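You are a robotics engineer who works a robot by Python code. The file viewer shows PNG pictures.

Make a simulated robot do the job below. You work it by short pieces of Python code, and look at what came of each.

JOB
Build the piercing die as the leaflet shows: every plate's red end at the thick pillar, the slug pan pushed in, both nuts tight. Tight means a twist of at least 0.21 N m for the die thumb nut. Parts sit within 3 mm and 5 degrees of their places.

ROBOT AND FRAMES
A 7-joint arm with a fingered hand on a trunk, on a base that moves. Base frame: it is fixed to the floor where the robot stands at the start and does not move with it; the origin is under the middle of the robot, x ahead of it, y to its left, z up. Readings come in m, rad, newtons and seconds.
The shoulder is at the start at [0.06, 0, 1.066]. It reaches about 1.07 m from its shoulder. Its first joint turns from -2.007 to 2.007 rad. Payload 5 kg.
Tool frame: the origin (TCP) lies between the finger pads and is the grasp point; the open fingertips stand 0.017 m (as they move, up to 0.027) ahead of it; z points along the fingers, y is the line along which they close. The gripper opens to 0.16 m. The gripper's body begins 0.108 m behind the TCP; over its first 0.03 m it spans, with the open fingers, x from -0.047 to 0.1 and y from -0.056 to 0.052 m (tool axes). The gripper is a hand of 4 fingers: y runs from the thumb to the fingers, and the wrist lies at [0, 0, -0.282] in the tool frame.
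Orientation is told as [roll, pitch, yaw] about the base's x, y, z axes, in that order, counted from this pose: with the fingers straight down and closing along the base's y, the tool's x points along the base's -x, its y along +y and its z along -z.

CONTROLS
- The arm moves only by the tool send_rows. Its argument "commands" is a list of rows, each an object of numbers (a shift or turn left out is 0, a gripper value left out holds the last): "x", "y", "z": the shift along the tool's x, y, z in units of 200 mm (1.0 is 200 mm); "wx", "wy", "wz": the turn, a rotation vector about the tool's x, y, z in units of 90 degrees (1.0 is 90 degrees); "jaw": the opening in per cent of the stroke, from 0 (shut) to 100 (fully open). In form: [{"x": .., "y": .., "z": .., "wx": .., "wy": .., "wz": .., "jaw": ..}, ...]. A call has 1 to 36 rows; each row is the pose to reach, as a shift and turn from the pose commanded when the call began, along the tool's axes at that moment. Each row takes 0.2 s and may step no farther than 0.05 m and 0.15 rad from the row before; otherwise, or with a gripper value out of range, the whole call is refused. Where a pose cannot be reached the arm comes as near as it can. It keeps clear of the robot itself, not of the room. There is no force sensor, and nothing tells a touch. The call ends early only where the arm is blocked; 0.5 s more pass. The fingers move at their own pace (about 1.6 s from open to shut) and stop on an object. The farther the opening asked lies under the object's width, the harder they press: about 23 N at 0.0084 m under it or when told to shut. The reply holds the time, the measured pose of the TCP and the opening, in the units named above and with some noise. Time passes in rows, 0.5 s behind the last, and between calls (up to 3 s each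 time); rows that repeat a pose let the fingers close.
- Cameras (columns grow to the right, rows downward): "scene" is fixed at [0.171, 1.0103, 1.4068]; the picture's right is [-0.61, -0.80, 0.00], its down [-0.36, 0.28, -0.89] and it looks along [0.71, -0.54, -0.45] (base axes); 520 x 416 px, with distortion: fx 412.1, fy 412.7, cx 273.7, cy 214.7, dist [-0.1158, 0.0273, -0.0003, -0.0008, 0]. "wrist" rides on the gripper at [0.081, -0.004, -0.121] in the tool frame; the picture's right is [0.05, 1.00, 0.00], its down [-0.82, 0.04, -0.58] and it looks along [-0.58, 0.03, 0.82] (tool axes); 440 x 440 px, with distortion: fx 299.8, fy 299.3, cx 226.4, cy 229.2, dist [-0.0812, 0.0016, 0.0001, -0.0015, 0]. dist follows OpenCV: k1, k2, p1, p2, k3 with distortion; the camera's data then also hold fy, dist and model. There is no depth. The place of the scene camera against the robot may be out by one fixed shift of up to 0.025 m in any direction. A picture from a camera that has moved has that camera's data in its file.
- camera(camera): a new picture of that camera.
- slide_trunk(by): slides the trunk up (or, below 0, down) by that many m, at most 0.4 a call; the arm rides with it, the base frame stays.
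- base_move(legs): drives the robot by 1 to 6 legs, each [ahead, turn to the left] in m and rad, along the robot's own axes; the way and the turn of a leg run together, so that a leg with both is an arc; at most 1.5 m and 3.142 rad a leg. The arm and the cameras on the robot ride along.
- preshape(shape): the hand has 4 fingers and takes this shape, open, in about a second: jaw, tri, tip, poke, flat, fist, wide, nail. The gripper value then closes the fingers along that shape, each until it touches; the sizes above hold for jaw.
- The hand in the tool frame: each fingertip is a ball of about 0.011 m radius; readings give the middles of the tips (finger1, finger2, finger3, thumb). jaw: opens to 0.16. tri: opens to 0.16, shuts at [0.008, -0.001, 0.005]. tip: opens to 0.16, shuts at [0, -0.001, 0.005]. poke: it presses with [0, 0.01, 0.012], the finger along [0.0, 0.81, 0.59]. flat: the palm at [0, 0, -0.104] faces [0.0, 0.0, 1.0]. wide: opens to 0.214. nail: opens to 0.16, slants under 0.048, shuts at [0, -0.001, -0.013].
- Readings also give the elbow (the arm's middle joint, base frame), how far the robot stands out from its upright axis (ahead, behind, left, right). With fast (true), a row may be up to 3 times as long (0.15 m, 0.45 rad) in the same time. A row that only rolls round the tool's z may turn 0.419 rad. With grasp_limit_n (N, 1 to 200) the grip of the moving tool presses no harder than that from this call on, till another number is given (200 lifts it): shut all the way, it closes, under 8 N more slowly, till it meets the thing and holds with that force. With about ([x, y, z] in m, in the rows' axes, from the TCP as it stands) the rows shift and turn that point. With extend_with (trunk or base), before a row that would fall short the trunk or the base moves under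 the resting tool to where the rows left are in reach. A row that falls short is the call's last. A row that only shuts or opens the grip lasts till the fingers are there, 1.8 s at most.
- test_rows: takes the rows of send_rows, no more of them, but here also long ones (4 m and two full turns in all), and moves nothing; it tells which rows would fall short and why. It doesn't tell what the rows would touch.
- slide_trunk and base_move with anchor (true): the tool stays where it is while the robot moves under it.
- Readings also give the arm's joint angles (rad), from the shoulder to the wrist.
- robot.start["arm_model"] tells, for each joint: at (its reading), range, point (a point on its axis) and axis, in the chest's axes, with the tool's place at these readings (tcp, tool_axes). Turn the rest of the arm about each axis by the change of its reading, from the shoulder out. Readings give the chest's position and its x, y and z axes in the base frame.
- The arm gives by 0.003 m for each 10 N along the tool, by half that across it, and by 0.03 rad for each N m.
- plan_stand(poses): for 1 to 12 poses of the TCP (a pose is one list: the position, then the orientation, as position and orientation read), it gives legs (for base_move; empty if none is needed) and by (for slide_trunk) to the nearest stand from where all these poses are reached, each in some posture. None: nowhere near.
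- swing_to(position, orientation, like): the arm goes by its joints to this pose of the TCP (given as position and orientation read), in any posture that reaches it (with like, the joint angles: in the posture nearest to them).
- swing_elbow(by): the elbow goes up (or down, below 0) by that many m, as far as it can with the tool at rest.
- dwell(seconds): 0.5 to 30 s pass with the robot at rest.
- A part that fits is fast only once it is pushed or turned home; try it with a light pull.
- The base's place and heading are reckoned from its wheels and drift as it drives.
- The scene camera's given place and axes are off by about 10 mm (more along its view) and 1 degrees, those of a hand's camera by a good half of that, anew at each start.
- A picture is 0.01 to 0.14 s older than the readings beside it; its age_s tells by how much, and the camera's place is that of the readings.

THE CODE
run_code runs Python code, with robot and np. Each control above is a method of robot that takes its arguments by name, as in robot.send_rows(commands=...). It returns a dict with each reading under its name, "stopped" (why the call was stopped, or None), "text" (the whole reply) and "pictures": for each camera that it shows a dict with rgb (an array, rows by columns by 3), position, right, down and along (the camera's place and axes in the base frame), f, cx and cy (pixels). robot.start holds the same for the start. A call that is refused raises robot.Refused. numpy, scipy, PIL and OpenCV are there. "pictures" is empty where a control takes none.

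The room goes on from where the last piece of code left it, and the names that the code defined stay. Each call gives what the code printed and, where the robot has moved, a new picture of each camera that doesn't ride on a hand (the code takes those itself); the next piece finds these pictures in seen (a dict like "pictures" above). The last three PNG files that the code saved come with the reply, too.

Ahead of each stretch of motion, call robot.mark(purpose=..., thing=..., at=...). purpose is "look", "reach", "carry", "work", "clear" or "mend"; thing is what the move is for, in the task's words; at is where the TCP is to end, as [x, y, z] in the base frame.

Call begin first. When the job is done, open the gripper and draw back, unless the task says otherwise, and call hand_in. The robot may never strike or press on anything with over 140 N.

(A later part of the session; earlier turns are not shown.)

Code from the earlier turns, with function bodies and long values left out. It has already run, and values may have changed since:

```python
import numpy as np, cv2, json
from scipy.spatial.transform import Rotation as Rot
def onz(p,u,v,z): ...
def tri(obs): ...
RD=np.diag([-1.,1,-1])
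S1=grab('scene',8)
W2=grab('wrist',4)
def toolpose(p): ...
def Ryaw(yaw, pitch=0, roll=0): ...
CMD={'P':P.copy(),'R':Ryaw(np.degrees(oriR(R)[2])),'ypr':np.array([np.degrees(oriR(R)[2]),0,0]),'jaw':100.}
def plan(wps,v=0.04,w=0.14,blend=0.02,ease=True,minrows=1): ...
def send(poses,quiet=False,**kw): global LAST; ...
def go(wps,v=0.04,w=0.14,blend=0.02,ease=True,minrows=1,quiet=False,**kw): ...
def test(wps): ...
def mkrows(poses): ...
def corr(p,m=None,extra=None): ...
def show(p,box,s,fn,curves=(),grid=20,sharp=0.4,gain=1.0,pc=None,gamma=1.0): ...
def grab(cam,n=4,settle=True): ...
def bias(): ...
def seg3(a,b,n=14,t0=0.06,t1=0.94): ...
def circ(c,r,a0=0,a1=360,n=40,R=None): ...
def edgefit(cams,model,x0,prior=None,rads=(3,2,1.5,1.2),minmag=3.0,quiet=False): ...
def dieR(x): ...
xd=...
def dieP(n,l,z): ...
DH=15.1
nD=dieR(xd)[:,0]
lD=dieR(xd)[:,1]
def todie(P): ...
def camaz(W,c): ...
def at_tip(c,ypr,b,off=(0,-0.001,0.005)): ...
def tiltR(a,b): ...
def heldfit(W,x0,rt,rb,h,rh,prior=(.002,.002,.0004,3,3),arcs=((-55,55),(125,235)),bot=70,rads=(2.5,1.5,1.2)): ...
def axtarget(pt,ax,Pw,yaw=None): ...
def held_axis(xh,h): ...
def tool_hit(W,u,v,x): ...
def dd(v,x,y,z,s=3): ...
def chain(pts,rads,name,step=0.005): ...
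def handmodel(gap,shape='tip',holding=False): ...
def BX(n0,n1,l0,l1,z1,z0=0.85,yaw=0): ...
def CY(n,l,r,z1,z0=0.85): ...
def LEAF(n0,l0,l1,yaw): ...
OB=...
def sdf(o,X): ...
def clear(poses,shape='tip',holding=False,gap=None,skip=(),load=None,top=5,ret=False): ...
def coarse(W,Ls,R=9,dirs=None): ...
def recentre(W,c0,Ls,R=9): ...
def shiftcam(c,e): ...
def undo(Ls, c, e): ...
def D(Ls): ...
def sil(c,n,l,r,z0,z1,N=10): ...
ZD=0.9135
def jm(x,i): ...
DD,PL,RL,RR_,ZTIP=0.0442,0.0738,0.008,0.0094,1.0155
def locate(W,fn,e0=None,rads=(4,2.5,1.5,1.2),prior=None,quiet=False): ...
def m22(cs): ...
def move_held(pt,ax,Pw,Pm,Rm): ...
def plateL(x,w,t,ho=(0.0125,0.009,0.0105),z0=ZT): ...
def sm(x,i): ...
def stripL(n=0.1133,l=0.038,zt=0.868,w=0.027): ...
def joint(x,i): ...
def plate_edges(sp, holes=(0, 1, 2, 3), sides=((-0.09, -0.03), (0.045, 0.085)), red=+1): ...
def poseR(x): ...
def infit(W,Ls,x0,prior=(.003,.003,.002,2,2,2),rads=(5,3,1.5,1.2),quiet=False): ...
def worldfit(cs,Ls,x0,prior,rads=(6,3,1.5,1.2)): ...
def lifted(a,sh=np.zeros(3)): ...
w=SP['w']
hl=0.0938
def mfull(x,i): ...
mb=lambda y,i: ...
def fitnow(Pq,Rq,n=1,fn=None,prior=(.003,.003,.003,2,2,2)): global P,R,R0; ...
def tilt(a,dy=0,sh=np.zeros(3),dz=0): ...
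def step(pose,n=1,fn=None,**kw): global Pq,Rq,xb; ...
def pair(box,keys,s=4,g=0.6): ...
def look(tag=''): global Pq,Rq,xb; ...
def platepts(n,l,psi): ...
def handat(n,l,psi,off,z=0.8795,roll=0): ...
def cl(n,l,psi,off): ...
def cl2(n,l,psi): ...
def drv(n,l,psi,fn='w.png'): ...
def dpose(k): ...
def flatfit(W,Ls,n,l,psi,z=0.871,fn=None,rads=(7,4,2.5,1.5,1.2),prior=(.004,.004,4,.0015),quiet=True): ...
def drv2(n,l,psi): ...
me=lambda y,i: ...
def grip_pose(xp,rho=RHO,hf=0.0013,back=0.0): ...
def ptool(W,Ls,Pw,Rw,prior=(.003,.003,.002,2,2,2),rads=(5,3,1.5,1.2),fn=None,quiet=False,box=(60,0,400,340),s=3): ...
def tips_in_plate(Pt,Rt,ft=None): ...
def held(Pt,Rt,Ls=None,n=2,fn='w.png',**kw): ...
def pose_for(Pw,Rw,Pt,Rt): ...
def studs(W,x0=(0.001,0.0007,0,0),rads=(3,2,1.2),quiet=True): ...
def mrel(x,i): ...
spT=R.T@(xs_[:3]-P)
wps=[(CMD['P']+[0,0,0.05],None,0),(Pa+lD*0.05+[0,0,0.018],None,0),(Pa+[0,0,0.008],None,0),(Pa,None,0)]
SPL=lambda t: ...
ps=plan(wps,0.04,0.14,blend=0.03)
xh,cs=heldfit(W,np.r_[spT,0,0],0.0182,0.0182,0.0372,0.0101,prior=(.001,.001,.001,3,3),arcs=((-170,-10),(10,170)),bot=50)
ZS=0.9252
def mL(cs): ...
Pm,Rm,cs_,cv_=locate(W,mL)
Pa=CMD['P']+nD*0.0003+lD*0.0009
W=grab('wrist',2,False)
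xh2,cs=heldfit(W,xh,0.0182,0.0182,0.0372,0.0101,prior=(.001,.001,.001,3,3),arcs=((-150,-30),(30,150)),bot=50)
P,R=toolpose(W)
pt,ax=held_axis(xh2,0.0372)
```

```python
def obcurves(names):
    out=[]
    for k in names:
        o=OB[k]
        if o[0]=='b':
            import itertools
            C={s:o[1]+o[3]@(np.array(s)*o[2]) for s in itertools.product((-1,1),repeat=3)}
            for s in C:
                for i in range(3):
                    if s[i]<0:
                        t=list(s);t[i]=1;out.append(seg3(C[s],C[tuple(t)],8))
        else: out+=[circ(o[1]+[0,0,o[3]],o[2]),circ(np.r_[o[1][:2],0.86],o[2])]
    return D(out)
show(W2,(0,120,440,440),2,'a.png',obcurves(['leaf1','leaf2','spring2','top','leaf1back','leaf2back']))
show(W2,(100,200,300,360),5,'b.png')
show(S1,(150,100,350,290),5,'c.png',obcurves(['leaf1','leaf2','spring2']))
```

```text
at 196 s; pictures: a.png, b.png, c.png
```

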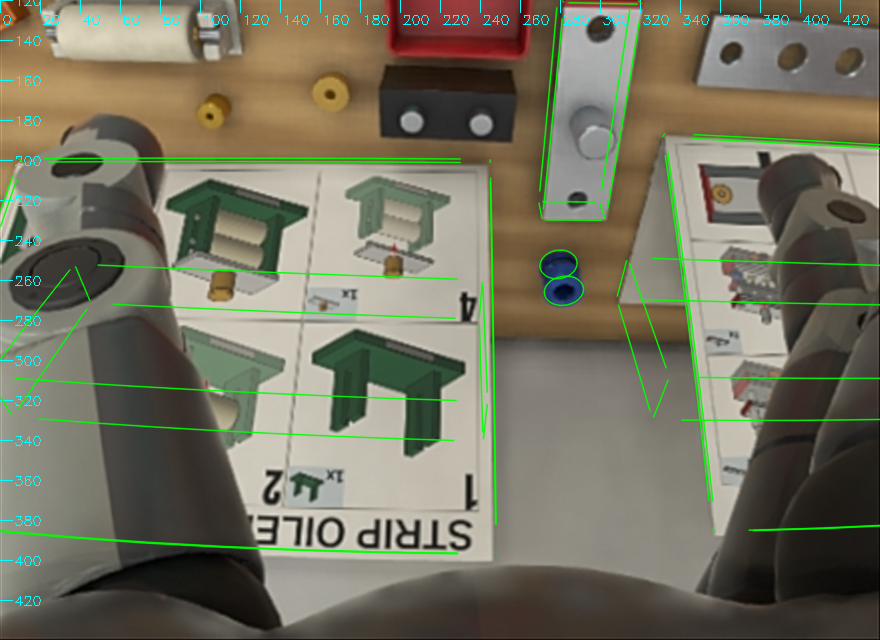

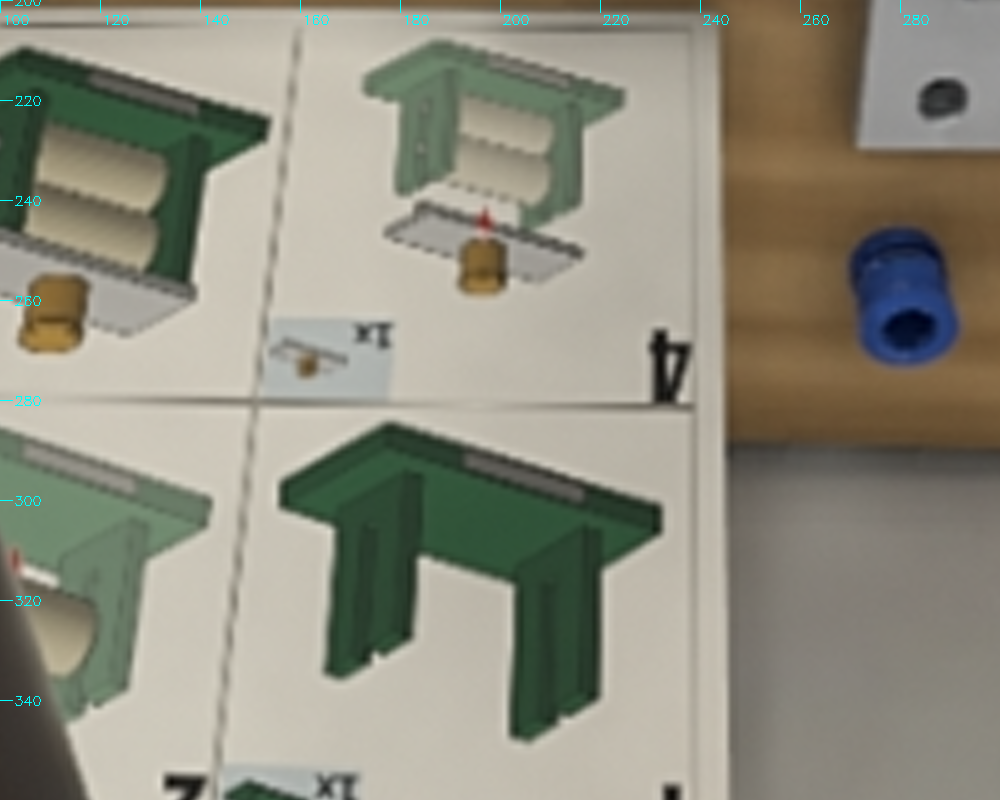

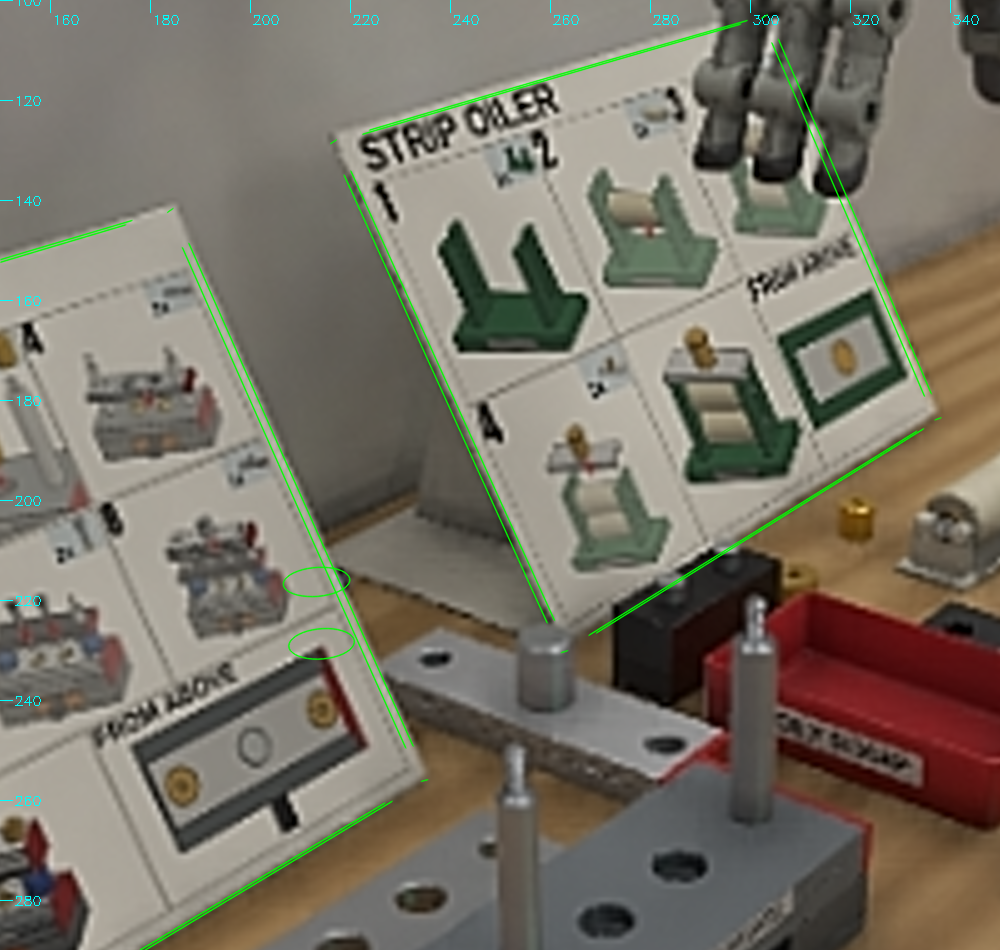

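```python
sc=corr(S1)
print('support foot back',todie(onz(sc,233,201,0.863)),'support foot front',todie(onz(sc,253,213,0.863)),'base corner',todie(onz(sc,215.5,211,0.862)))
c2=corr(W2);print('base1 corner',todie(onz(c2,309,271,0.862)),'foot1',todie(onz(c2,332,188,0.862)),'foot2',todie(onz(c2,243,203,0.862)))
print('top1',todie(tri([(sc,185,141),(c2,358,388)])) if False else '')
```

```text
support foot back [ 0.417  -0.2998  0.863 ] support foot front [ 0.3101 -0.2731  0.863 ] base corner [ 0.4094 -0.2161  0.862 ]
base1 corner [ 0.379  -0.0697  0.862 ] foot1 [ 0.1901 -0.0676  0.862 ] foot2 [ 0.226  -0.2149  0.862 ]
top1 
at 196 s; pictures: none, as the robot has not moved
```

```python
OB['leaf1back']=BX(0.26,0.385,-0.012,0.30,1.0);OB['leaf2back']=BX(0.30,0.42,-0.58,-0.27,1.0)
OB['base1']=BX(0.187,0.381,-0.068,0.35,0.863);OB['base2']=BX(0.226,0.42,-0.633,-0.213,0.863)
OBS=['leaf1','leaf2','leaf1back','leaf2back','base1','base2','top','shank','holder','punchL','wall','bench','bin']
def hm(gap,shape,holding):
    X,r,nm=handmodel(gap,shape,holding)
    i=[k for k,n in enumerate(nm) if n=='cam'][0];X[i]=[0.080,-0.004,-0.128];r[i]=0.022
    return X,r,nm
Rd=dieR(xd)
def clr(Xd,r,T):
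    # Xd: hand points (die axes, rel. TCP); T: (m,3) TCP positions (die frame)
    Y=(T[:,None,:]+Xd[None]).reshape(-1,3);d=np.full(len(Y),9.)
    for k in OBS: d=np.minimum(d,sdf(OB[k],Y))
    return (d.reshape(len(T),-1)-r).min(1)
s2=np.array([0.3336,-0.1375,0.890])
res=[]
for shape in('tip','jaw'):
    X,r,nm=hm(0.046,shape,True);X,r=X[::2],r[::2] if False else r[::2]
    X,r,nm=hm(0.046,shape,True)
    for yaw in range(-255,106,15):
        for pit in range(-70,71,10):
            Xd=X@Ryaw(yaw,pit,0).T@Rd
            c=clr(Xd,r,s2[None])[0]
            wr=(Ryaw(yaw,pit,0)@[0,0,-0.282])@Rd+s2
            if c>0.004:
                # straight-line exits
                dirs=np.array([[-np.cos(np.radians(e))*np.cos(np.radians(a)),np.cos(np.radians(e))*np.sin(np.radians(a)),np.sin(np.radians(e))] for e in(30,45,60,75,90) for a in(-15,0,15)])
                best=(-1,)
                for sh in(-0.02,-0.01,0,0.01,0.02):
                    for dv in dirs:
                        T=s2+[0,sh,0.012]+np.linspace(0,0.26,27)[:,None]*dv
                        cc=clr(Xd[::2],r[::2],T).min()
                        if cc>best[0]: best=(cc,sh,np.round(dv,2))
                res.append((min(c,best[0]),shape,yaw,pit,c,best,np.round(wr,2)))
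res.sort(key=lambda a:-a[0])
for a in res[:25]: print(round(a[0]*1e3,1),a[1:4],round(a[4]*1e3,1),round(a[5][0]*1e3,1),a[5][1:],a[6])
```

```text
0.2 ('jaw', -105, 0) 11.8 0.2 (0, array([-0., -0.,  1.])) [ 0.33 -0.14  1.17]
-0.3 ('jaw', -120, 0) 7.1 -0.3 (0, array([-0.25,  0.07,  0.97])) [ 0.33 -0.14  1.17]
-2.1 ('jaw', 60, 0) 6.0 -2.1 (0, array([-0.25, -0.07,  0.97])) [ 0.33 -0.14  1.17]
-2.6 ('jaw', -210, 0) 6.4 -2.6 (0.01, array([-0.25, -0.07,  0.97])) [ 0.33 -0.14  1.17]
-2.8 ('jaw', -15, 0) 7.3 -2.8 (0, array([-0.48, -0.13,  0.87])) [ 0.33 -0.14  1.17]
-3.8 ('jaw', -195, 0) 9.2 -3.8 (0.01, array([-0.25, -0.07,  0.97])) [ 0.33 -0.14  1.17]
-4.2 ('jaw', 0, 0) 13.1 -4.2 (0.01, array([-0.84, -0.22,  0.5 ])) [ 0.33 -0.14  1.17]
-5.8 ('jaw', -150, 0) 8.1 -5.8 (0.01, array([-0.68, -0.18,  0.71])) [ 0.33 -0.14  1.17]
-6.4 ('jaw', 45, 0) 5.4 -6.4 (0.01, array([-0.68, -0.18,  0.71])) [ 0.33 -0.14  1.17]
-6.5 ('jaw', 15, 0) 13.5 -6.5 (0.01, array([-0.48, -0.13,  0.87])) [ 0.33 -0.14  1.17]
-6.5 ('jaw', -150, -10) 7.1 -6.5 (0.01, array([-0.68, -0.18,  0.71])) [ 0.29 -0.15  1.17]
-6.7 ('jaw', 30, 0) 9.3 -6.7 (0.01, array([-0.48, -0.13,  0.87])) [ 0.33 -0.14  1.17]
-6.9 ('jaw', -135, 0) 7.2 -6.9 (0, array([-0.25,  0.07,  0.97])) [ 0.33 -0.14  1.17]
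-6.9 ('jaw', 15, 10) 8.4 -6.9 (0.01, array([-0.68, -0.18,  0.71])) [ 0.28 -0.14  1.17]
-6.9 ('jaw', -165, 0) 4.4 -6.9 (0.01, array([-0.68, -0.18,  0.71])) [ 0.33 -0.14  1.17]
-7.0 ('jaw', -225, 0) 8.9 -7.0 (0.02, array([-0.48, -0.13,  0.87])) [ 0.33 -0.14  1.17]
-7.1 ('jaw', -165, -10) 8.4 -7.1 (0.01, array([-0.68, -0.18,  0.71])) [ 0.28 -0.14  1.17]
-7.3 ('jaw', -180, 0) 6.1 -7.3 (0.01, array([-0., -0.,  1.])) [ 0.33 -0.14  1.17]
-7.5 ('jaw', 30, 10) 5.2 -7.5 (0.01, array([-0.48, -0.13,  0.87])) [ 0.29 -0.15  1.17]
-7.9 ('jaw', -90, 0) 13.0 -7.9 (-0.02, array([-0., -0.,  1.])) [ 0.33 -0.14  1.17]
-8.2 ('jaw', -75, 0) 13.5 -8.2 (-0.02, array([-0.48, -0.13,  0.87])) [ 0.33 -0.14  1.17]
-8.3 ('jaw', -240, 0) 12.5 -8.3 (0.02, array([-0.71,  0.  ,  0.71])) [ 0.33 -0.14  1.17]
at 196 s; pictures: none, as the robot has not moved
```

```python
def hm(gap,shape,holding):
    X,r,nm=handmodel(gap,shape,holding)
    i=[k for k,n in enumerate(nm) if n=='cam'][0];X[i]=[0.080,-0.004,-0.128];r[i]=0.022
    keep=[k for k,n in enumerate(nm) if n!='wrist']
    X,r,nm=X[keep],r[keep],[nm[k] for k in keep]
    Wz=np.arange(-0.17,-0.31,-0.015);Wr=np.interp(-Wz,[0.17,0.21,0.245,0.29],[0.038,0.033,0.044,0.05])
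    # thin out the finger chains
    k2=[k for k,n in enumerate(nm) if n in('palm','cam') or k%2==0 or X[k,2]>0.003 or (k+1<len(nm) and nm[k+1]!=n)]
    return np.vstack([X[k2],np.c_[0*Wz,0*Wz,Wz]]),np.r_[r[k2],Wr],[nm[k] for k in k2]+['wrist']*len(Wz)
import time;t0=time.time()
res=[]
dirs=np.array([[-np.cos(np.radians(e))*np.cos(np.radians(a)),np.cos(np.radians(e))*np.sin(np.radians(a)),np.sin(np.radians(e))] for e in(25,45,65,90) for a in(-15,0,15)])
for shape in('tip','jaw'):
    X,r,nm=hm(0.046,shape,True);print(len(X))
    for yaw in range(-255,106,15):
        for pit in range(-60,61,10):
            for rol in(-20,-10,0,10,20):
                Rg=Ryaw(yaw,pit,rol);wr=(Rg@[0,0,-0.282])@Rd
                if wr[0]>-0.04: continue
                Xd=X@Rg.T@Rd;s2=np.array([0.3336,-0.1375,0.888 if rol else 0.892])
                d=np.min([sdf(OB[k],Xd+s2) for k in OBS],0)-r
                low=np.array([(n in('f2','thumb')) for n in nm])&(X[:,2]>-0.012)
                c=d[~low].min()
                if c>0.006 and d.min()>0:
                    best=(-1,)
                    for dv in dirs:
                        T=np.concatenate([s2+[0,sh,0.012]+np.linspace(0,0.22,19)[:,None]*dv for sh in(-0.015,0,0.015)])
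                        cc=clr(Xd,r,T).reshape(3,-1).min(1)
                        if cc.max()>best[0]: best=(cc.max(),(-0.015,0,0.015)[cc.argmax()],np.round(dv,2))
                    res.append((min(c,best[0]),shape,yaw,pit,rol,c,best,np.round(wr+s2,2)))
res.sort(key=lambda a:-a[0]);print(time.time()-t0,len(res))
for sh in('tip','jaw'):
    for a in [a for a in res if a[1]==sh][:14]: print(round(a[0]*1e3,1),a[1:5],round(a[5]*1e3,1),round(a[6][0]*1e3,1),a[6][1:],a[7])
```

```text
114
86
2.06003475189209 5
5.5 ('jaw', -30, 20, 20) 6.8 5.5 (0, array([-0.68, -0.18,  0.71])) [ 0.2  -0.14  1.14]
-6.7 ('jaw', -150, -10, 0) 6.7 -6.7 (0.015, array([-0.88, -0.23,  0.42])) [ 0.29 -0.15  1.17]
-7.0 ('jaw', -15, 30, 20) 6.8 -7.0 (0, array([-0.41, -0.11,  0.91])) [ 0.17 -0.15  1.12]
-7.1 ('jaw', 15, 10, 0) 10.4 -7.1 (0, array([-0.91,  0.  ,  0.42])) [ 0.28 -0.14  1.17]
-8.2 ('jaw', -165, -10, 0) 9.4 -8.2 (0.015, array([-0.88, -0.23,  0.42])) [ 0.28 -0.14  1.17]
at 196 s; pictures: none, as the robot has not moved
```

```python
def why(shape,ypr,T,hold=True,gap=0.046,top=4):
    X,r,nm=hm(gap,shape,hold);Y=X@Ryaw(*ypr).T@Rd+T
    out=sorted(((sdf(OB[k],Y)-r).min(),k,nm[(sdf(OB[k],Y)-r).argmin()]) for k in OBS)[:top]
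    return [(round(a*1e3),b,c) for a,b,c in out]
s2=np.array([0.3336,-0.1375,0.892])
for c in[('tip',(105,0,0)),('tip',(105,0,-10)),('tip',(105,0,10)),('jaw',(105,0,-20)),('jaw',(105,0,20)),('jaw',(-75,0,20)),('tip',(-165,-40,0)),('tip',(-165,-60,0)),('tip',(15,20,0)),('jaw',(15,20,0)),('jaw',(-165,-30,0)),('jaw',(-165,-20,0)),('tip',(-120,-20,10)),('tip',(-210,-20,-10)),('tip',(60,20,-10)),('tip',(-30,20,10))]:
    print(c,np.round((Ryaw(*c[1])@[0,0,-0.282])@Rd,2),why(*c,s2))
```

```text
('tip', (105, 0, 0)) [0.   0.   0.28] [(-4, 'leaf2', 'cam'), (-4, 'top', 'f3c'), (16, 'bench', 'f2'), (20, 'leaf1', 'palm')]
('tip', (105, 0, -10)) [-0.05  0.    0.28] [(-23, 'leaf2', 'cam'), (-10, 'top', 'f3c'), (-1, 'bench', 'f1c'), (19, 'leaf1', 'palm')]
('tip', (105, 0, 10)) [ 0.05 -0.    0.28] [(3, 'wall', 'wrist'), (9, 'bench', 'thumb'), (12, 'top', 'f3c'), (16, 'leaf2', 'cam')]
('jaw', (105, 0, -20)) [-0.1   0.    0.26] [(-11, 'leaf2', 'cam'), (4, 'bench', 'f2'), (5, 'top', 'f1'), (20, 'leaf1', 'palm')]
('jaw', (105, 0, 20)) [ 0.1  -0.    0.26] [(-48, 'wall', 'wrist'), (3, 'bench', 'thumb'), (25, 'leaf2', 'palm'), (26, 'top', 'f1')]
('jaw', (-75, 0, 20)) [-0.1   0.    0.26] [(-17, 'leaf1', 'cam'), (3, 'bench', 'thumb'), (10, 'top', 'thumb'), (21, 'leaf2', 'palm')]
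('tip', (-165, -40, 0)) [-0.18  0.    0.22] [(-10, 'leaf2', 'f3'), (-6, 'base2', 'f3c'), (-4, 'leaf2back', 'f1'), (-2, 'bench', 'f3c')]
('tip', (-165, -60, 0)) [-0.24  0.    0.14] [(-11, 'base2', 'f3c'), (-7, 'bench', 'f3c'), (-6, 'leaf2', 'f1'), (-4, 'leaf2back', 'f1')]
('tip', (15, 20, 0)) [-0.1   0.    0.26] [(-11, 'leaf1back', 'f1'), (2, 'base1', 'f1c'), (6, 'bench', 'f1c'), (11, 'leaf1', 'f1')]
('jaw', (15, 20, 0)) [-0.1   0.    0.26] [(6, 'bench', 'f1'), (13, 'leaf2', 'thumb'), (15, 'leaf1', 'palm'), (24, 'base1', 'f1')]
('jaw', (-165, -30, 0)) [-0.14  0.    0.24] [(1, 'bench', 'f3'), (7, 'leaf2', 'f3'), (13, 'leaf1', 'palm'), (24, 'base2', 'f3')]
('jaw', (-165, -20, 0)) [-0.1   0.    0.26] [(6, 'bench', 'f3'), (8, 'leaf2', 'f3'), (13, 'leaf1', 'palm'), (28, 'base2', 'f3')]
('tip', (-120, -20, 10)) [-0.1  -0.03  0.26] [(-5, 'leaf2', 'palm'), (-1, 'wall', 'f1'), (7, 'leaf2back', 'f3'), (10, 'bench', 'thumb')]
('tip', (-210, -20, -10)) [-0.1   0.03  0.26] [(-14, 'leaf1', 'palm'), (-10, 'bench', 'f3c'), (-9, 'leaf2', 'f1'), (2, 'base2', 'f3')]
('tip', (60, 20, -10)) [-0.1  -0.03  0.26] [(-10, 'bench', 'f1c'), (-6, 'leaf2', 'palm'), (1, 'base1', 'f1'), (2, 'top', 'f1c')]
('tip', (-30, 20, 10)) [-0.1   0.03  0.26] [(-12, 'leaf1', 'palm'), (-1, 'wall', 'f3'), (2, 'leaf1back', 'f1'), (10, 'bench', 'thumb')]
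at 196 s; pictures: none, as the robot has not moved
```

```python
Xj,rj,nmj=hm(0.046,'jaw',False)
Xc,rc,nmc=hm(0.0,'jaw',False);sel=[i for i,n in enumerate(nmc) if n in('f1','f3')]
HARD=[k for k in OBS if k!='bench']
def unpack(v):
    g=np.r_[0.3336,-0.1375,0.890+v[3]*0.001,v[:3]]
    ps=[g]+[g+np.r_[v[4+6*i:7+6*i]*0.001,v[7+6*i:10+6*i]] for i in range(3)]
    return np.array(ps)
TT=np.linspace(0,3,31)
def pathcl(ps,X=Xj,r=rj,det=False):
    Q=np.stack([np.interp(TT,range(len(ps)),ps[:,k]) for k in range(6)],1)
    Rs=Rot.from_euler('ZYX',np.c_[Q[:,3]-DH,-Q[:,4],Q[:,5]],degrees=True).as_matrix()@RD
    Y=np.einsum('tij,nj->tni',Rs,X)+Q[:,None,:3];Yf=Y.reshape(-1,3)
    Dk=np.array([(sdf(OB[k],Yf).reshape(len(Q),-1)-r) for k in HARD]);b=(Y[:,:,2]-r-0.8595)+0.009
    if det: return [(round(Dk[i].min()*1e3,1),k,nmj[np.unravel_index(Dk[i].argmin(),Dk[i].shape)[1]],int(np.unravel_index(Dk[i].argmin(),Dk[i].shape)[0])) for i,k in enumerate(HARD) if Dk[i].min()<0.02],round((b.min()-0.009)*1e3,1)
    return np.minimum(Dk.min(0),b).min(1)
def cost(v):
    ps=unpack(v);d=pathcl(ps)*1e3
    soft=-np.log(np.sum(np.exp(-d/1.0)))*1.0
    wr=(Ryaw(*ps[0,3:])@[0,0,-0.282])@Rd
    pen=0.004*(v[2]**2)+max(0,wr[0]+0.055)*500+max(0,abs(v[3])-3)*2+max(0,ps[3,0]-0.20)*300+max(0,0.97-ps[3,2])*300+0.002*sum(np.sum(np.diff(ps[:,3:],axis=0)**2,1))
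    pen+=max(0,0.012-(ps[1,2]-ps[0,2]))*500
    return -soft+pen
def es(v0,it=120,lam=28,seed=0):
    rng=np.random.default_rng(seed);m=v0.copy();sg=np.r_[4,4,4,1,np.tile([8,6,8,3,3,3],3)].astype(float);best=(cost(m),m.copy())
    for i in range(it):
        Z=rng.standard_normal((lam,len(m)));C=m+Z*sg;f=np.array([cost(c) for c in C]);o=np.argsort(f)[:7]
        m=C[o].mean(0);sg=sg*(0.9+0.1*np.sqrt((Z[o]**2).mean(0)))*0.99
        if f[o[0]]<best[0]: best=(f[o[0]],C[o[0]].copy())
    return best
sols=[]
for ypr0 in[(-30,20,10),(15,20,0),(-165,-20,0),(-110,-10,10),(55,12,-10),(-210,-15,-10)]:
    v0=np.r_[ypr0,0,[-10,0,25,0,0,0],[-70,0,70,0,0,0],[-140,0,120,0,0,0]].astype(float)
    f,v=es(v0);ps=unpack(v);sols.append((f,v));print(round(f,1),np.round(ps[0,2:],3),pathcl(ps,det=True),time.time()-t0)
```

```text
-8.7 [  0.893 -37.376  16.194  24.356] ([(np.float64(11.7), 'leaf1', 'cam', 0), (np.float64(11.7), 'leaf2', 'palm', 0), (np.float64(14.2), 'top', 'thumb', 0)], np.float64(2.7)) 63.13671064376831
2.2 [ 0.89  19.879 37.989 -5.207] ([(np.float64(-0.5), 'leaf1', 'f1', 10), (np.float64(-0.9), 'leaf2', 'thumb', 11), (np.float64(14.0), 'base1', 'f1', 0), (np.float64(16.4), 'top', 'f1', 11), (np.float64(2.8), 'shank', 'cam', 0)], np.float64(-6.5)) 91.82661700248718
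4.3 [   0.89  -159.449  -26.974    4.954] ([(np.float64(-3.0), 'leaf1', 'thumb', 17), (np.float64(-2.7), 'leaf2', 'f1', 17)], np.float64(3.1)) 120.48625469207764
-0.7 [   0.892 -119.273  -14.29    13.16 ] ([(np.float64(3.8), 'leaf1', 'thumb', 10), (np.float64(4.3), 'leaf2', 'f3', 10)], np.float64(8.3)) 149.2191858291626
-3.8 [  0.893  77.305   4.995 -10.113] ([(np.float64(6.8), 'leaf1', 'palm', 0), (np.float64(4.4), 'leaf2', 'cam', 0), (np.float64(4.4), 'top', 'f1', 0), (np.float64(17.1), 'shank', 'f2', 20)], np.float64(8.0)) 176.42263627052307
-2.5 [   0.891 -197.483   -9.962   -7.404] ([(np.float64(5.2), 'leaf1', 'palm', 4), (np.float64(5.3), 'leaf2', 'palm', 0), (np.float64(6.1), 'top', 'f3', 0)], np.float64(5.0)) 203.55419039726257
at 196 s; pictures: none, as the robot has not moved
```

```python
def unpack(v):
    g=np.r_[0.3336,-0.1375,0.888+v[3]*0.001,v[:3]]
    ps=[g]+[g+np.r_[v[4+6*i:7+6*i]*0.001,v[7+6*i:10+6*i]] for i in range(3)]
    return np.array(ps)
def cost(v):
    ps=unpack(v);d=pathcl(ps)*1e3
    soft=-np.log(np.sum(np.exp(-d/0.7)))*0.7
    Rg=Ryaw(*ps[0,3:]);wr=(Rg@[0,0,-0.282])@Rd
    zf=ps[0,2]+(Rg@[0,0.027,0.006])[2];zt=ps[0,2]+(Rg@[0,-0.030,0.004])[2]
    pen=WR*(v[2]**2)+max(0,wr[0]+0.055)*500+max(0,max(zf,zt)-0.8925)*3000+max(0,ps[3,0]-0.20)*300+max(0,0.97-ps[3,2])*300+0.002*sum(np.sum(np.diff(ps[:,3:],axis=0)**2,1))
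    pen+=max(0,0.012-(ps[1,2]-ps[0,2]))*500
    return -soft+pen
sols2=[]
for WR,ypr0 in[(0.0,(-37,16,17)),(0.02,(-37,16,12)),(0.02,(-20,18,8))]:
    v0=sols[0][1].copy();v0[:3]=ypr0;v0[3]=0
    f,v=es(v0,it=150,seed=1);ps=unpack(v);sols2.append((f,v));print(round(f,1),pathcl(ps,det=True));print(np.round(ps,3))
```

```text
-9.0 ([(np.float64(9.4), 'leaf1', 'palm', 0), (np.float64(9.4), 'leaf2', 'palm', 0), (np.float64(15.1), 'top', 'thumb', 1)], np.float64(0.4))
[[  0.334  -0.138   0.889 -34.307  16.336  20.717]
 [  0.306  -0.136   0.923 -36.086   7.873  22.786]
 [  0.272  -0.164   0.967 -35.845   7.72   19.93 ]
 [  0.166  -0.131   1.045 -35.454   7.292  18.821]]
-3.8 ([(np.float64(5.6), 'leaf1', 'palm', 0), (np.float64(5.5), 'leaf2', 'palm', 1), (np.float64(17.7), 'top', 'thumb', 4)], np.float64(11.7))
[[  0.334  -0.138   0.893 -26.912   8.493   7.424]
 [  0.279  -0.144   0.937 -31.807   4.766   6.769]
 [  0.28   -0.164   0.97  -30.893   2.981   5.679]
 [  0.138  -0.117   1.045 -30.177   2.586   5.097]]
-3.3 ([(np.float64(5.6), 'leaf1', 'palm', 0), (np.float64(5.8), 'leaf2', 'palm', 3)], np.float64(9.6))
[[  0.334  -0.138   0.89  -15.33   11.494   6.579]
 [  0.308  -0.129   0.916 -21.318   4.287   8.929]
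 [  0.265  -0.166   0.96  -20.451   1.821   6.508]
 [  0.172  -0.126   1.049 -20.694   0.823   4.984]]
at 196 s; pictures: none, as the robot has not moved
```

```python
Pa=CMD['P']+nD*0.0022-lD*0.0005-[0,0,0.002]
go([(Pa,None,0)],v=0.003)
robot.mark(purpose='clear',thing='spring',at=(Pa+[0,0,0.1]).tolist())
LAST=robot.preshape(shape='jaw');CMD['jaw']=100
W=grab('wrist',3);show(W,(130,40,330,340),3,'w.png',gamma=0.8)
OB['spring1']=CY(0,PL,0.018,0.9635,z0=0.92)
G2=np.array([0.3336,-0.1375,0.8885,-33,15,16.5])
def cost2(u):
    ps=np.array([G2]+[G2+np.r_[u[6*i:6*i+3]*0.001,u[6*i+3:6*i+6]] for i in range(3)])
    d=pathcl(ps)*1e3;soft=-np.log(np.sum(np.exp(-np.minimum(d[2:],16)/1.5)))*1.5
    return -soft+max(0,ps[3,0]-0.17)*300+max(0,1.02-ps[3,2])*300+0.004*sum(np.sum(np.diff(ps[:,3:],axis=0)**2,1))+max(0,0.022-(ps[1,2]-ps[0,2]))*500+4*np.linalg.norm(np.diff(ps[:,:3],axis=0),axis=1).sum()
u=sols2[0][1][4:].copy();rng=np.random.default_rng(0);sg=np.tile([6,4,6,2,2,2],3).astype(float)
for i in range(110):
    Z=rng.standard_normal((24,18));C=u+Z*sg;f=np.array([cost2(c) for c in C]);o=np.argsort(f)[:6];u=C[o].mean(0);sg*=0.975
PS=np.array([G2]+[G2+np.r_[u[6*i:6*i+3]*0.001,u[6*i+3:6*i+6]] for i in range(3)]);print(np.round(PS,3),pathcl(PS,det=True),np.round(pathcl(PS)*1e3))
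```

```text
t 196.3 cmd [0.6861 0.6726 0.9545] [-74.9   0.    0. ] | err mm [-2.3  0.9  0.3] rot mrad [ 0.1 -0.1 -0.8] gap 0.0346
   q [-0.349, 0.583, 0.267, 1.73, -0.457, 0.998, 0.421] tips [[0.0301, 0.0949, 0.0039], [0.0005, 0.0238, 0.0044], [-0.0299, 0.104, 0.0012], [-0.0001, -0.0303, 0.0032]] read-cam [ 2.2 -0.3  1. ]
[[  0.334  -0.138   0.888 -33.     15.     16.5  ]
 [  0.267  -0.152   0.965 -43.063   5.139  19.517]
 [  0.273  -0.161   0.976 -41.961   5.612  19.244]
 [  0.168  -0.142   1.032 -41.214   6.521  19.331]] ([(np.float64(6.0), 'leaf1', 'palm', 0), (np.float64(9.5), 'leaf2', 'palm', 0), (np.float64(15.5), 'top', 'thumb', 3)], np.float64(2.4)) [ 6.  9. 11. 13. 16. 16. 16. 16. 16. 17. 19. 20. 21. 22. 23. 23. 24. 25. 26. 27. 27. 27. 27. 28. 32. 39. 47. 56. 66. 76. 86.]
at 197 s; pictures: scene, w.png
```

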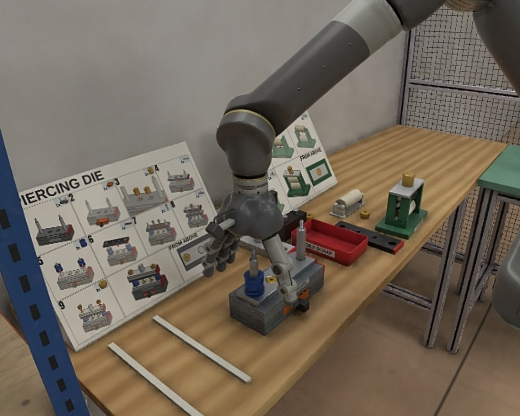

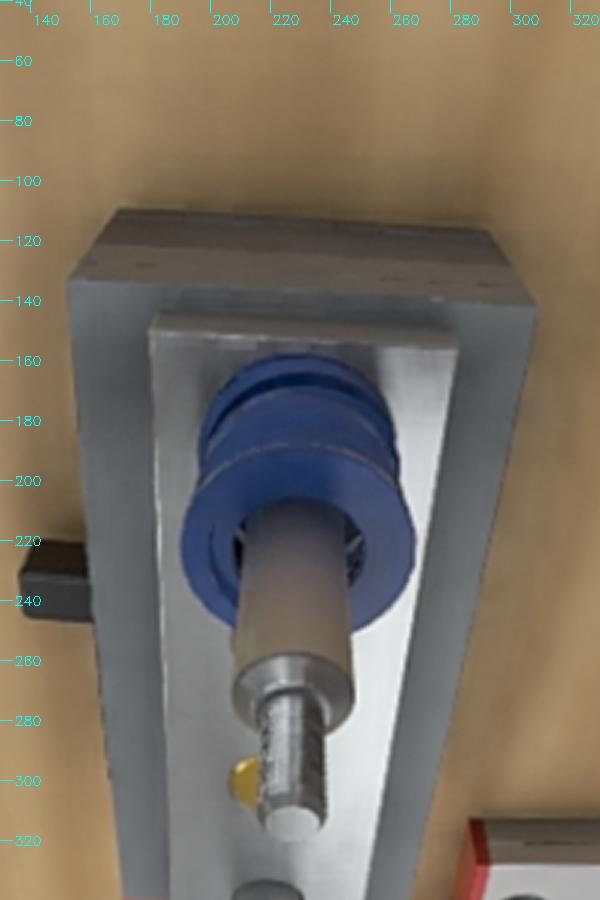

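```python
V1=(dieP(0.168,-0.142,1.032),[-41,6.5,19],30);V2=(dieP(0.268,-0.155,0.970),[-42,6,19],30)
wps=[(dieP(0.0,0.06,1.06),[-72,0,3],70),(dieP(0.08,-0.07,1.07),[-52,4,13],30),V1,V2]
ps=plan(wps,0.04,0.14,blend=0.03);clear(ps,'jaw',skip=('spring2',));print(robot.test_rows(commands=mkrows(ps))['text'])
test(wps+[(dieP(*G2[:3]),G2[3:],30)])
```

```text
clear: [('leaf1', 21, 'f1', 13), ('pilR', 31, 'thumb', 5), ('leaf2', 32, 'thumb', 13), ('pilL', 41, 'thumb', 0), ('spring1', 53, 'thumb', 0)] rows 14
every row is in reach
fingertips at the last pose, as now bent (base frame): [[1.035, 0.607, 0.991], [1.056, 0.585, 0.991], [1.08, 0.567, 0.997], [0.95, 0.458, 0.936]]
every row is in reach
fingertips at the last pose, as now bent (base frame): [[1.079, 0.647, 0.9], [1.103, 0.629, 0.905], [1.128, 0.616, 0.916], [1.022, 0.481, 0.859]]
at 197 s; pictures: scene
```

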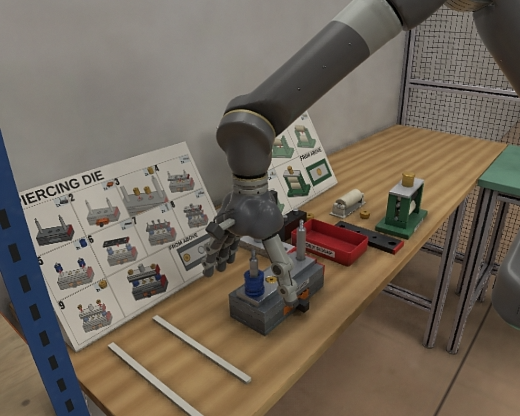

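```python
CMD['jaw']=40
wps=[(dieP(0.0,0.065,1.06),[-73,0,2],30),(dieP(0.08,-0.07,1.07),[-52,4,13],30),V1,V2]
ps=plan(wps,0.04,0.14,blend=0.03);clear(ps,'jaw',skip=('spring2',))
robot.mark(purpose='reach',thing='second spring',at=dieP(*G2[:3]).tolist())
send(ps)
W=grab('wrist',3);P,R=toolpose(W)
show(W,(0,0,440,440),2,'w.png',obcurves(['leaf1','leaf2','spring2','top']))
S=grab('scene',3,False);show(S,(150,100,350,290),5,'a.png')
```

```text
clear: [('spring1', 10, 'thumb', 0), ('pilL', 18, 'thumb', 1), ('leaf1', 21, 'f1', 13), ('leaf2', 32, 'thumb', 13), ('strip', 34, 'thumb', 0)] rows 14
t 200.6 cmd [0.9995 0.5211 0.97  ] [-42.   6.  19.] | err mm [-0.8 -1.4 -1.6] rot mrad [-1.9 -2.9  1. ] gap 0.0489
   q [0.131, 0.799, 0.311, 1.361, -0.428, 0.782, -0.607] tips [[0.0302, 0.0333, 0.0063], [-0.0003, 0.0332, 0.0053], [-0.0298, 0.034, 0.0061], [-0.0006, -0.0358, 0.0034]] read-cam [0.8 0.5 2.7]
code15:15: RuntimeWarning: invalid value encountered in cast
  else: cv2.polylines(out,[np.round(uv*16).astype(np.int32)],False,col,1,cv2.LINE_AA,4)
at 201 s; pictures: scene, w.png, a.png
```

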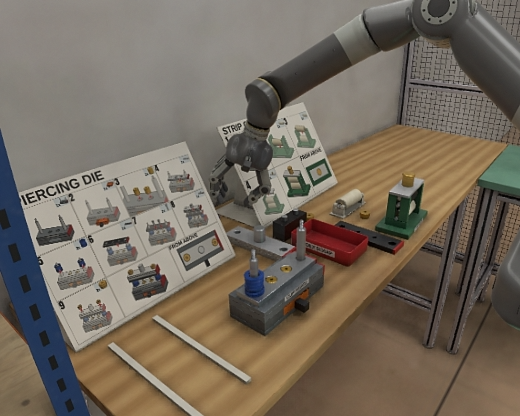

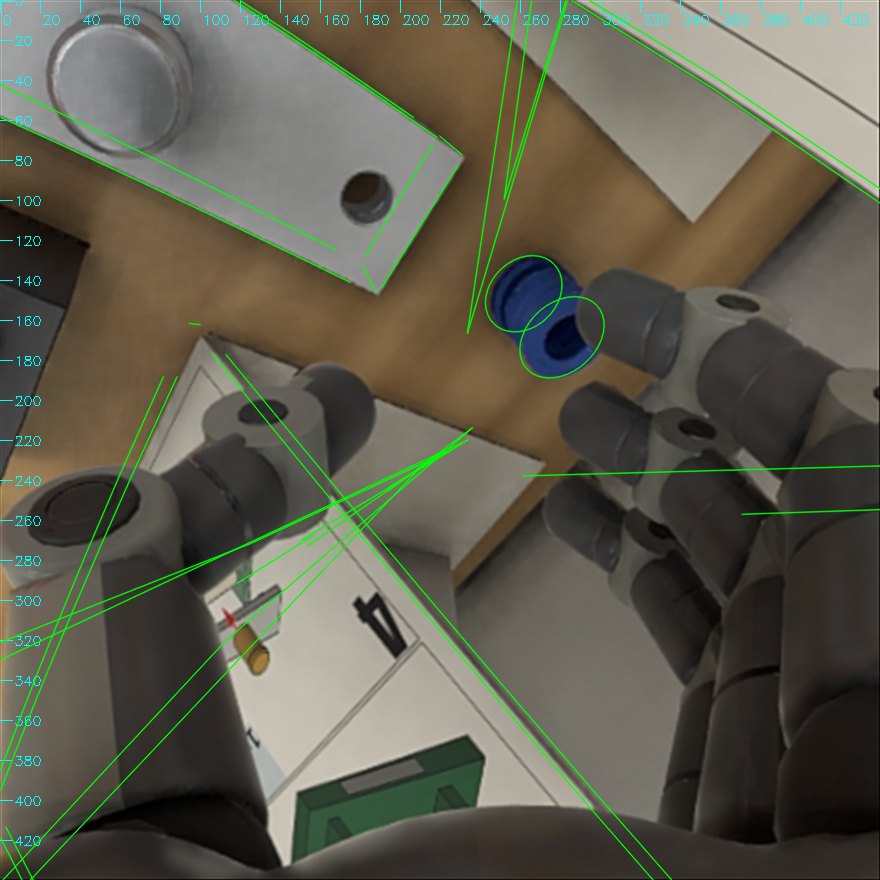

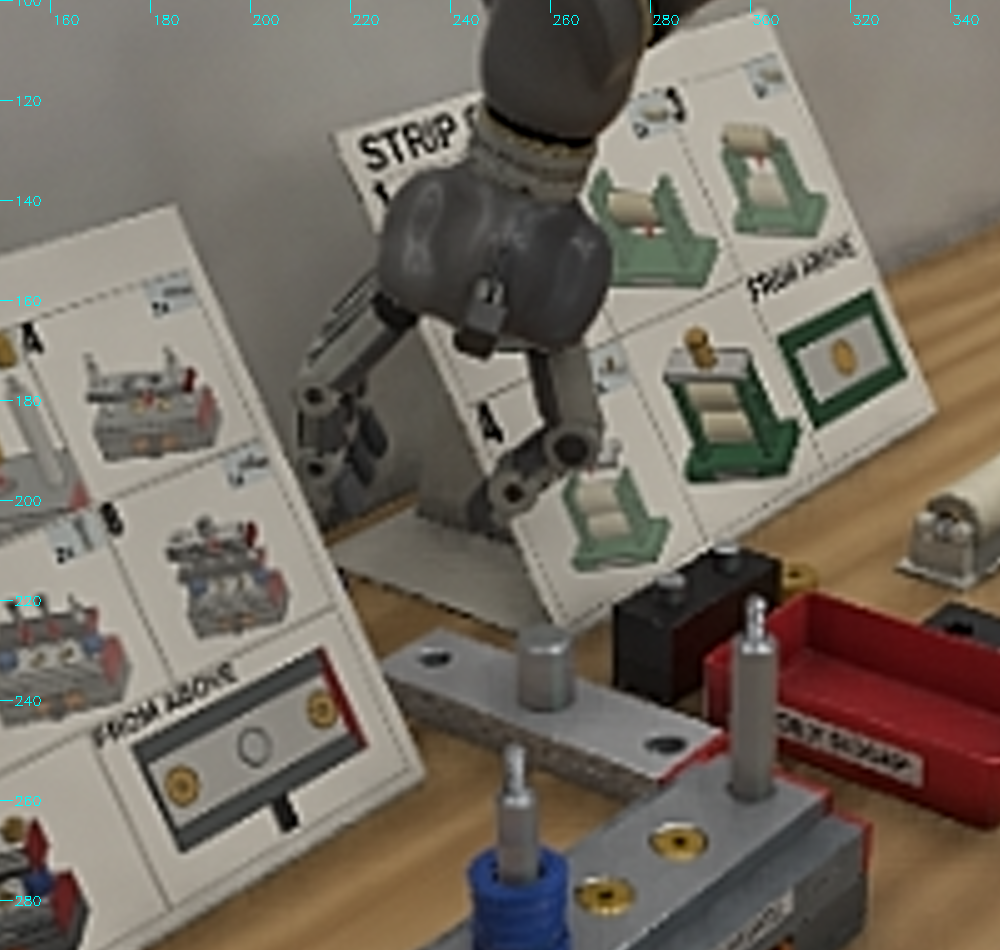

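```python
def springfit(W,c0,prior=(.003,.003,.001),rads=(4,2.5,1.5,1.2),top=(0,360),bot=60,quiet=False):
    az=camaz(W,np.array(c0))
    m=lambda x,i:[circ(x[:3],0.0182,az+top[0],az+top[1],n=36),circ(x[:3],0.0101,n=20),circ(x[:3]-[0,0,0.0372],0.0182,az-bot,az+bot,n=16)]
    x=edgefit([corr(W)],m,np.array(c0),prior=prior,rads=rads,quiet=quiet);return x,m(x,0)
c2_,cs=springfit(W,dieP(0.3336,-0.1375,0.8975));print(todie(c2_))
b=bias()
def sp_grip(c,b):
    Rg=Ryaw(*G2[3:]);mid=Rg@np.array([0,-0.0015,0.005])
    p=c-mid;p[2]=c[2]-0.009;return p-b
Gs=sp_grip(c2_,b);print(todie(Gs))
Vm=Gs+(V2[0]-Gs)*0.27
ps=plan([(Vm,G2[3:]+0.27*(np.array(V2[1])-G2[3:]),30)],0.02,0.1);clear(ps,'jaw')
show(W,(220,110,340,220),8,'a.png',cs,gamma=0.7)
```

```text
fit [1.0597 0.5569 0.898 ] sd [0.0003 0.0001 0.0004]
  med res px [(25, 0.04), (16, 0.06), (16, -0.04)]
[ 0.3354 -0.1361  0.898 ]
[ 0.3356 -0.134   0.8906]
clear: [('spring2', 8, 'f2', 4), ('leaf1', 12, 'palm', 4), ('leaf2', 13, 'thumb', 4), ('top', 18, 'thumb', 4), ('bench', 25, 'thumb', 4)] rows 5
at 201 s; pictures: a.png
```

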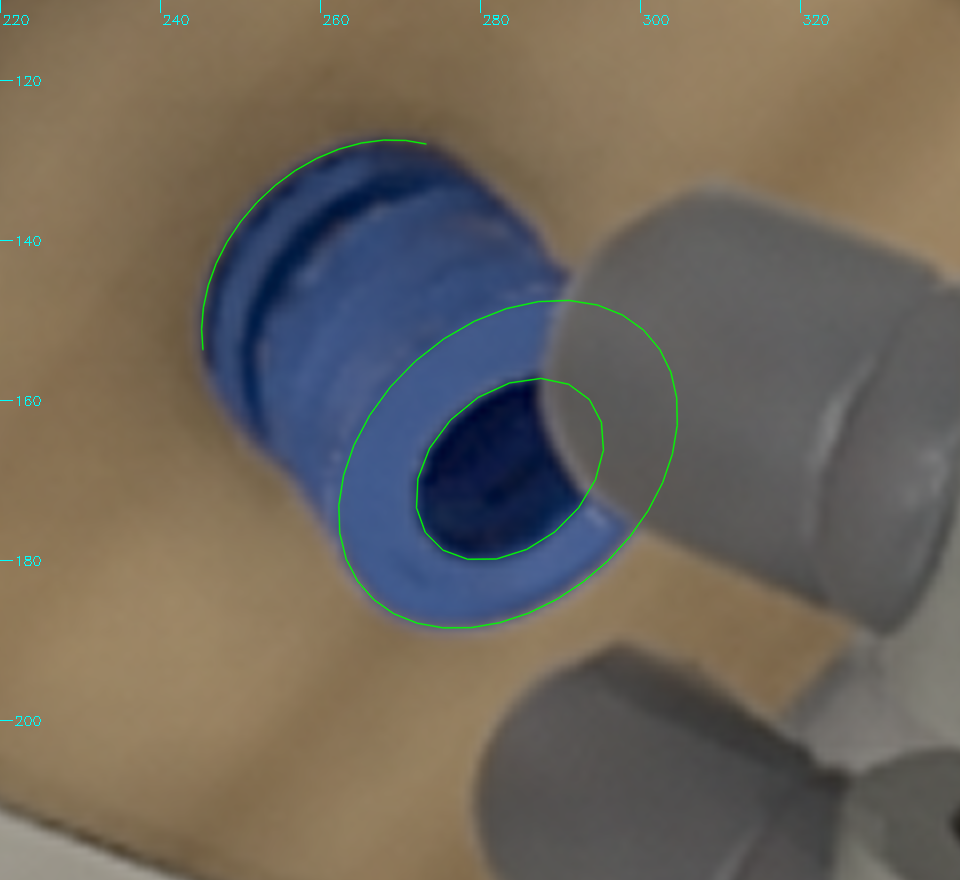

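```python
t2=todie(c2_);OB['spring2']=CY(t2[0],t2[1],0.0182,t2[2])
Gs0=sp_grip(c2_,np.zeros(3))
def chk(ps,gap):
    X,r,nm=hm(gap,'jaw',False);best={}
    for P_,y_,j_ in ps:
        Y=(P_+X@Ryaw(*y_).T-dieP(0,0,0))@Rd
        for k in('spring2','leaf1','leaf2','top','bench'):
            d=sdf(OB[k],Y)-r
            if k not in best or d.min()<best[k][0]: best[k]=(d.min(),nm[d.argmin()])
    print({k:(round(v[0]*1e3,1),v[1]) for k,v in best.items()})
for dn in(-0.008,-0.012):
  for gap in(0.048,0.054):
    Vm=Gs0+nD*dn-lD*0.004+[0,0,0.021]
    ps=plan([(Vm,[-35.5,12,17.5],33),(Gs0,G2[3:],33)],0.003,0.1,blend=0);print(dn,gap,end=' ');chk(ps,gap)
```

```text
-0.008 0.048 {'spring2': (np.float64(3.2), 'f2'), 'leaf1': (np.float64(3.5), 'palm'), 'leaf2': (np.float64(11.4), 'palm'), 'top': (np.float64(18.0), 'thumb'), 'bench': (np.float64(2.7), 'thumb')}
-0.008 0.054 {'spring2': (np.float64(6.1), 'thumb'), 'leaf1': (np.float64(3.5), 'palm'), 'leaf2': (np.float64(11.0), 'thumb'), 'top': (np.float64(17.1), 'thumb'), 'bench': (np.float64(1.9), 'thumb')}
-0.012 0.048 {'spring2': (np.float64(2.0), 'f2'), 'leaf1': (np.float64(3.5), 'palm'), 'leaf2': (np.float64(11.4), 'palm'), 'top': (np.float64(18.0), 'thumb'), 'bench': (np.float64(2.7), 'thumb')}
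-0.012 0.054 {'spring2': (np.float64(4.9), 'f2'), 'leaf1': (np.float64(3.5), 'palm'), 'leaf2': (np.float64(11.4), 'palm'), 'top': (np.float64(17.1), 'thumb'), 'bench': (np.float64(1.9), 'thumb')}
at 201 s; pictures: none, as the robot has not moved
```

```python
G2[3:]=[-33.5,13.3,17.2]
def sp_grip(c,b):
    Rg=Ryaw(*G2[3:]);mid=Rg@np.array([0,-0.0015,0.005])
    p=c-mid;p[2]=c[2]-0.0085;return p-b
Gs0=sp_grip(c2_,np.zeros(3));Vm=Gs0-nD*0.010-lD*0.003+[0,0,0.021];ym=[-35.5,11,18]
chk(plan([(Vm,ym,33),(Gs0,G2[3:],33)],0.003,0.1,blend=0),0.053)
go([(Vm-bias(),ym,33)],v=0.018)
W=grab('wrist',3);P,R=toolpose(W)
c2_,cs=springfit(W,c2_);print(todie(c2_),'in tool',R.T@(c2_-P))
show(W,(0,0,440,440),2,'w.png',cs+obcurves(['top']))
S=grab('scene',3,False);show(S,(180,130,300,260),7,'a.png')
```

```text
{'spring2': (np.float64(5.5), 'thumb'), 'leaf1': (np.float64(6.0), 'cam'), 'leaf2': (np.float64(8.0), 'palm'), 'top': (np.float64(17.2), 'thumb'), 'bench': (np.float64(2.0), 'thumb')}
t 202.2 cmd [1.0506 0.5534 0.9121] [-35.5  11.   18. ] | err mm [-1.1  0.5 -0.6] rot mrad [-0.2  2.5 -1.2] gap 0.0529
   q [0.037, 1.014, 0.269, 1.103, -0.51, 0.805, -0.677] tips [[0.0296, 0.0367, 0.006], [0.0004, 0.0366, 0.0063], [-0.0291, 0.0368, 0.0055], [0.0001, -0.0379, 0.0046]] read-cam [1.9 0.5 2. ]
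fit [1.06   0.5579 0.8975] sd [0.0001 0.     0.0002]
  med res px [(32, 0.06), (20, 0.01), (16, -0.01)]
[ 0.336  -0.1352  0.8975] in tool [-0.0035  0.0043  0.0171]
at 202 s; pictures: scene, w.png, a.png
```

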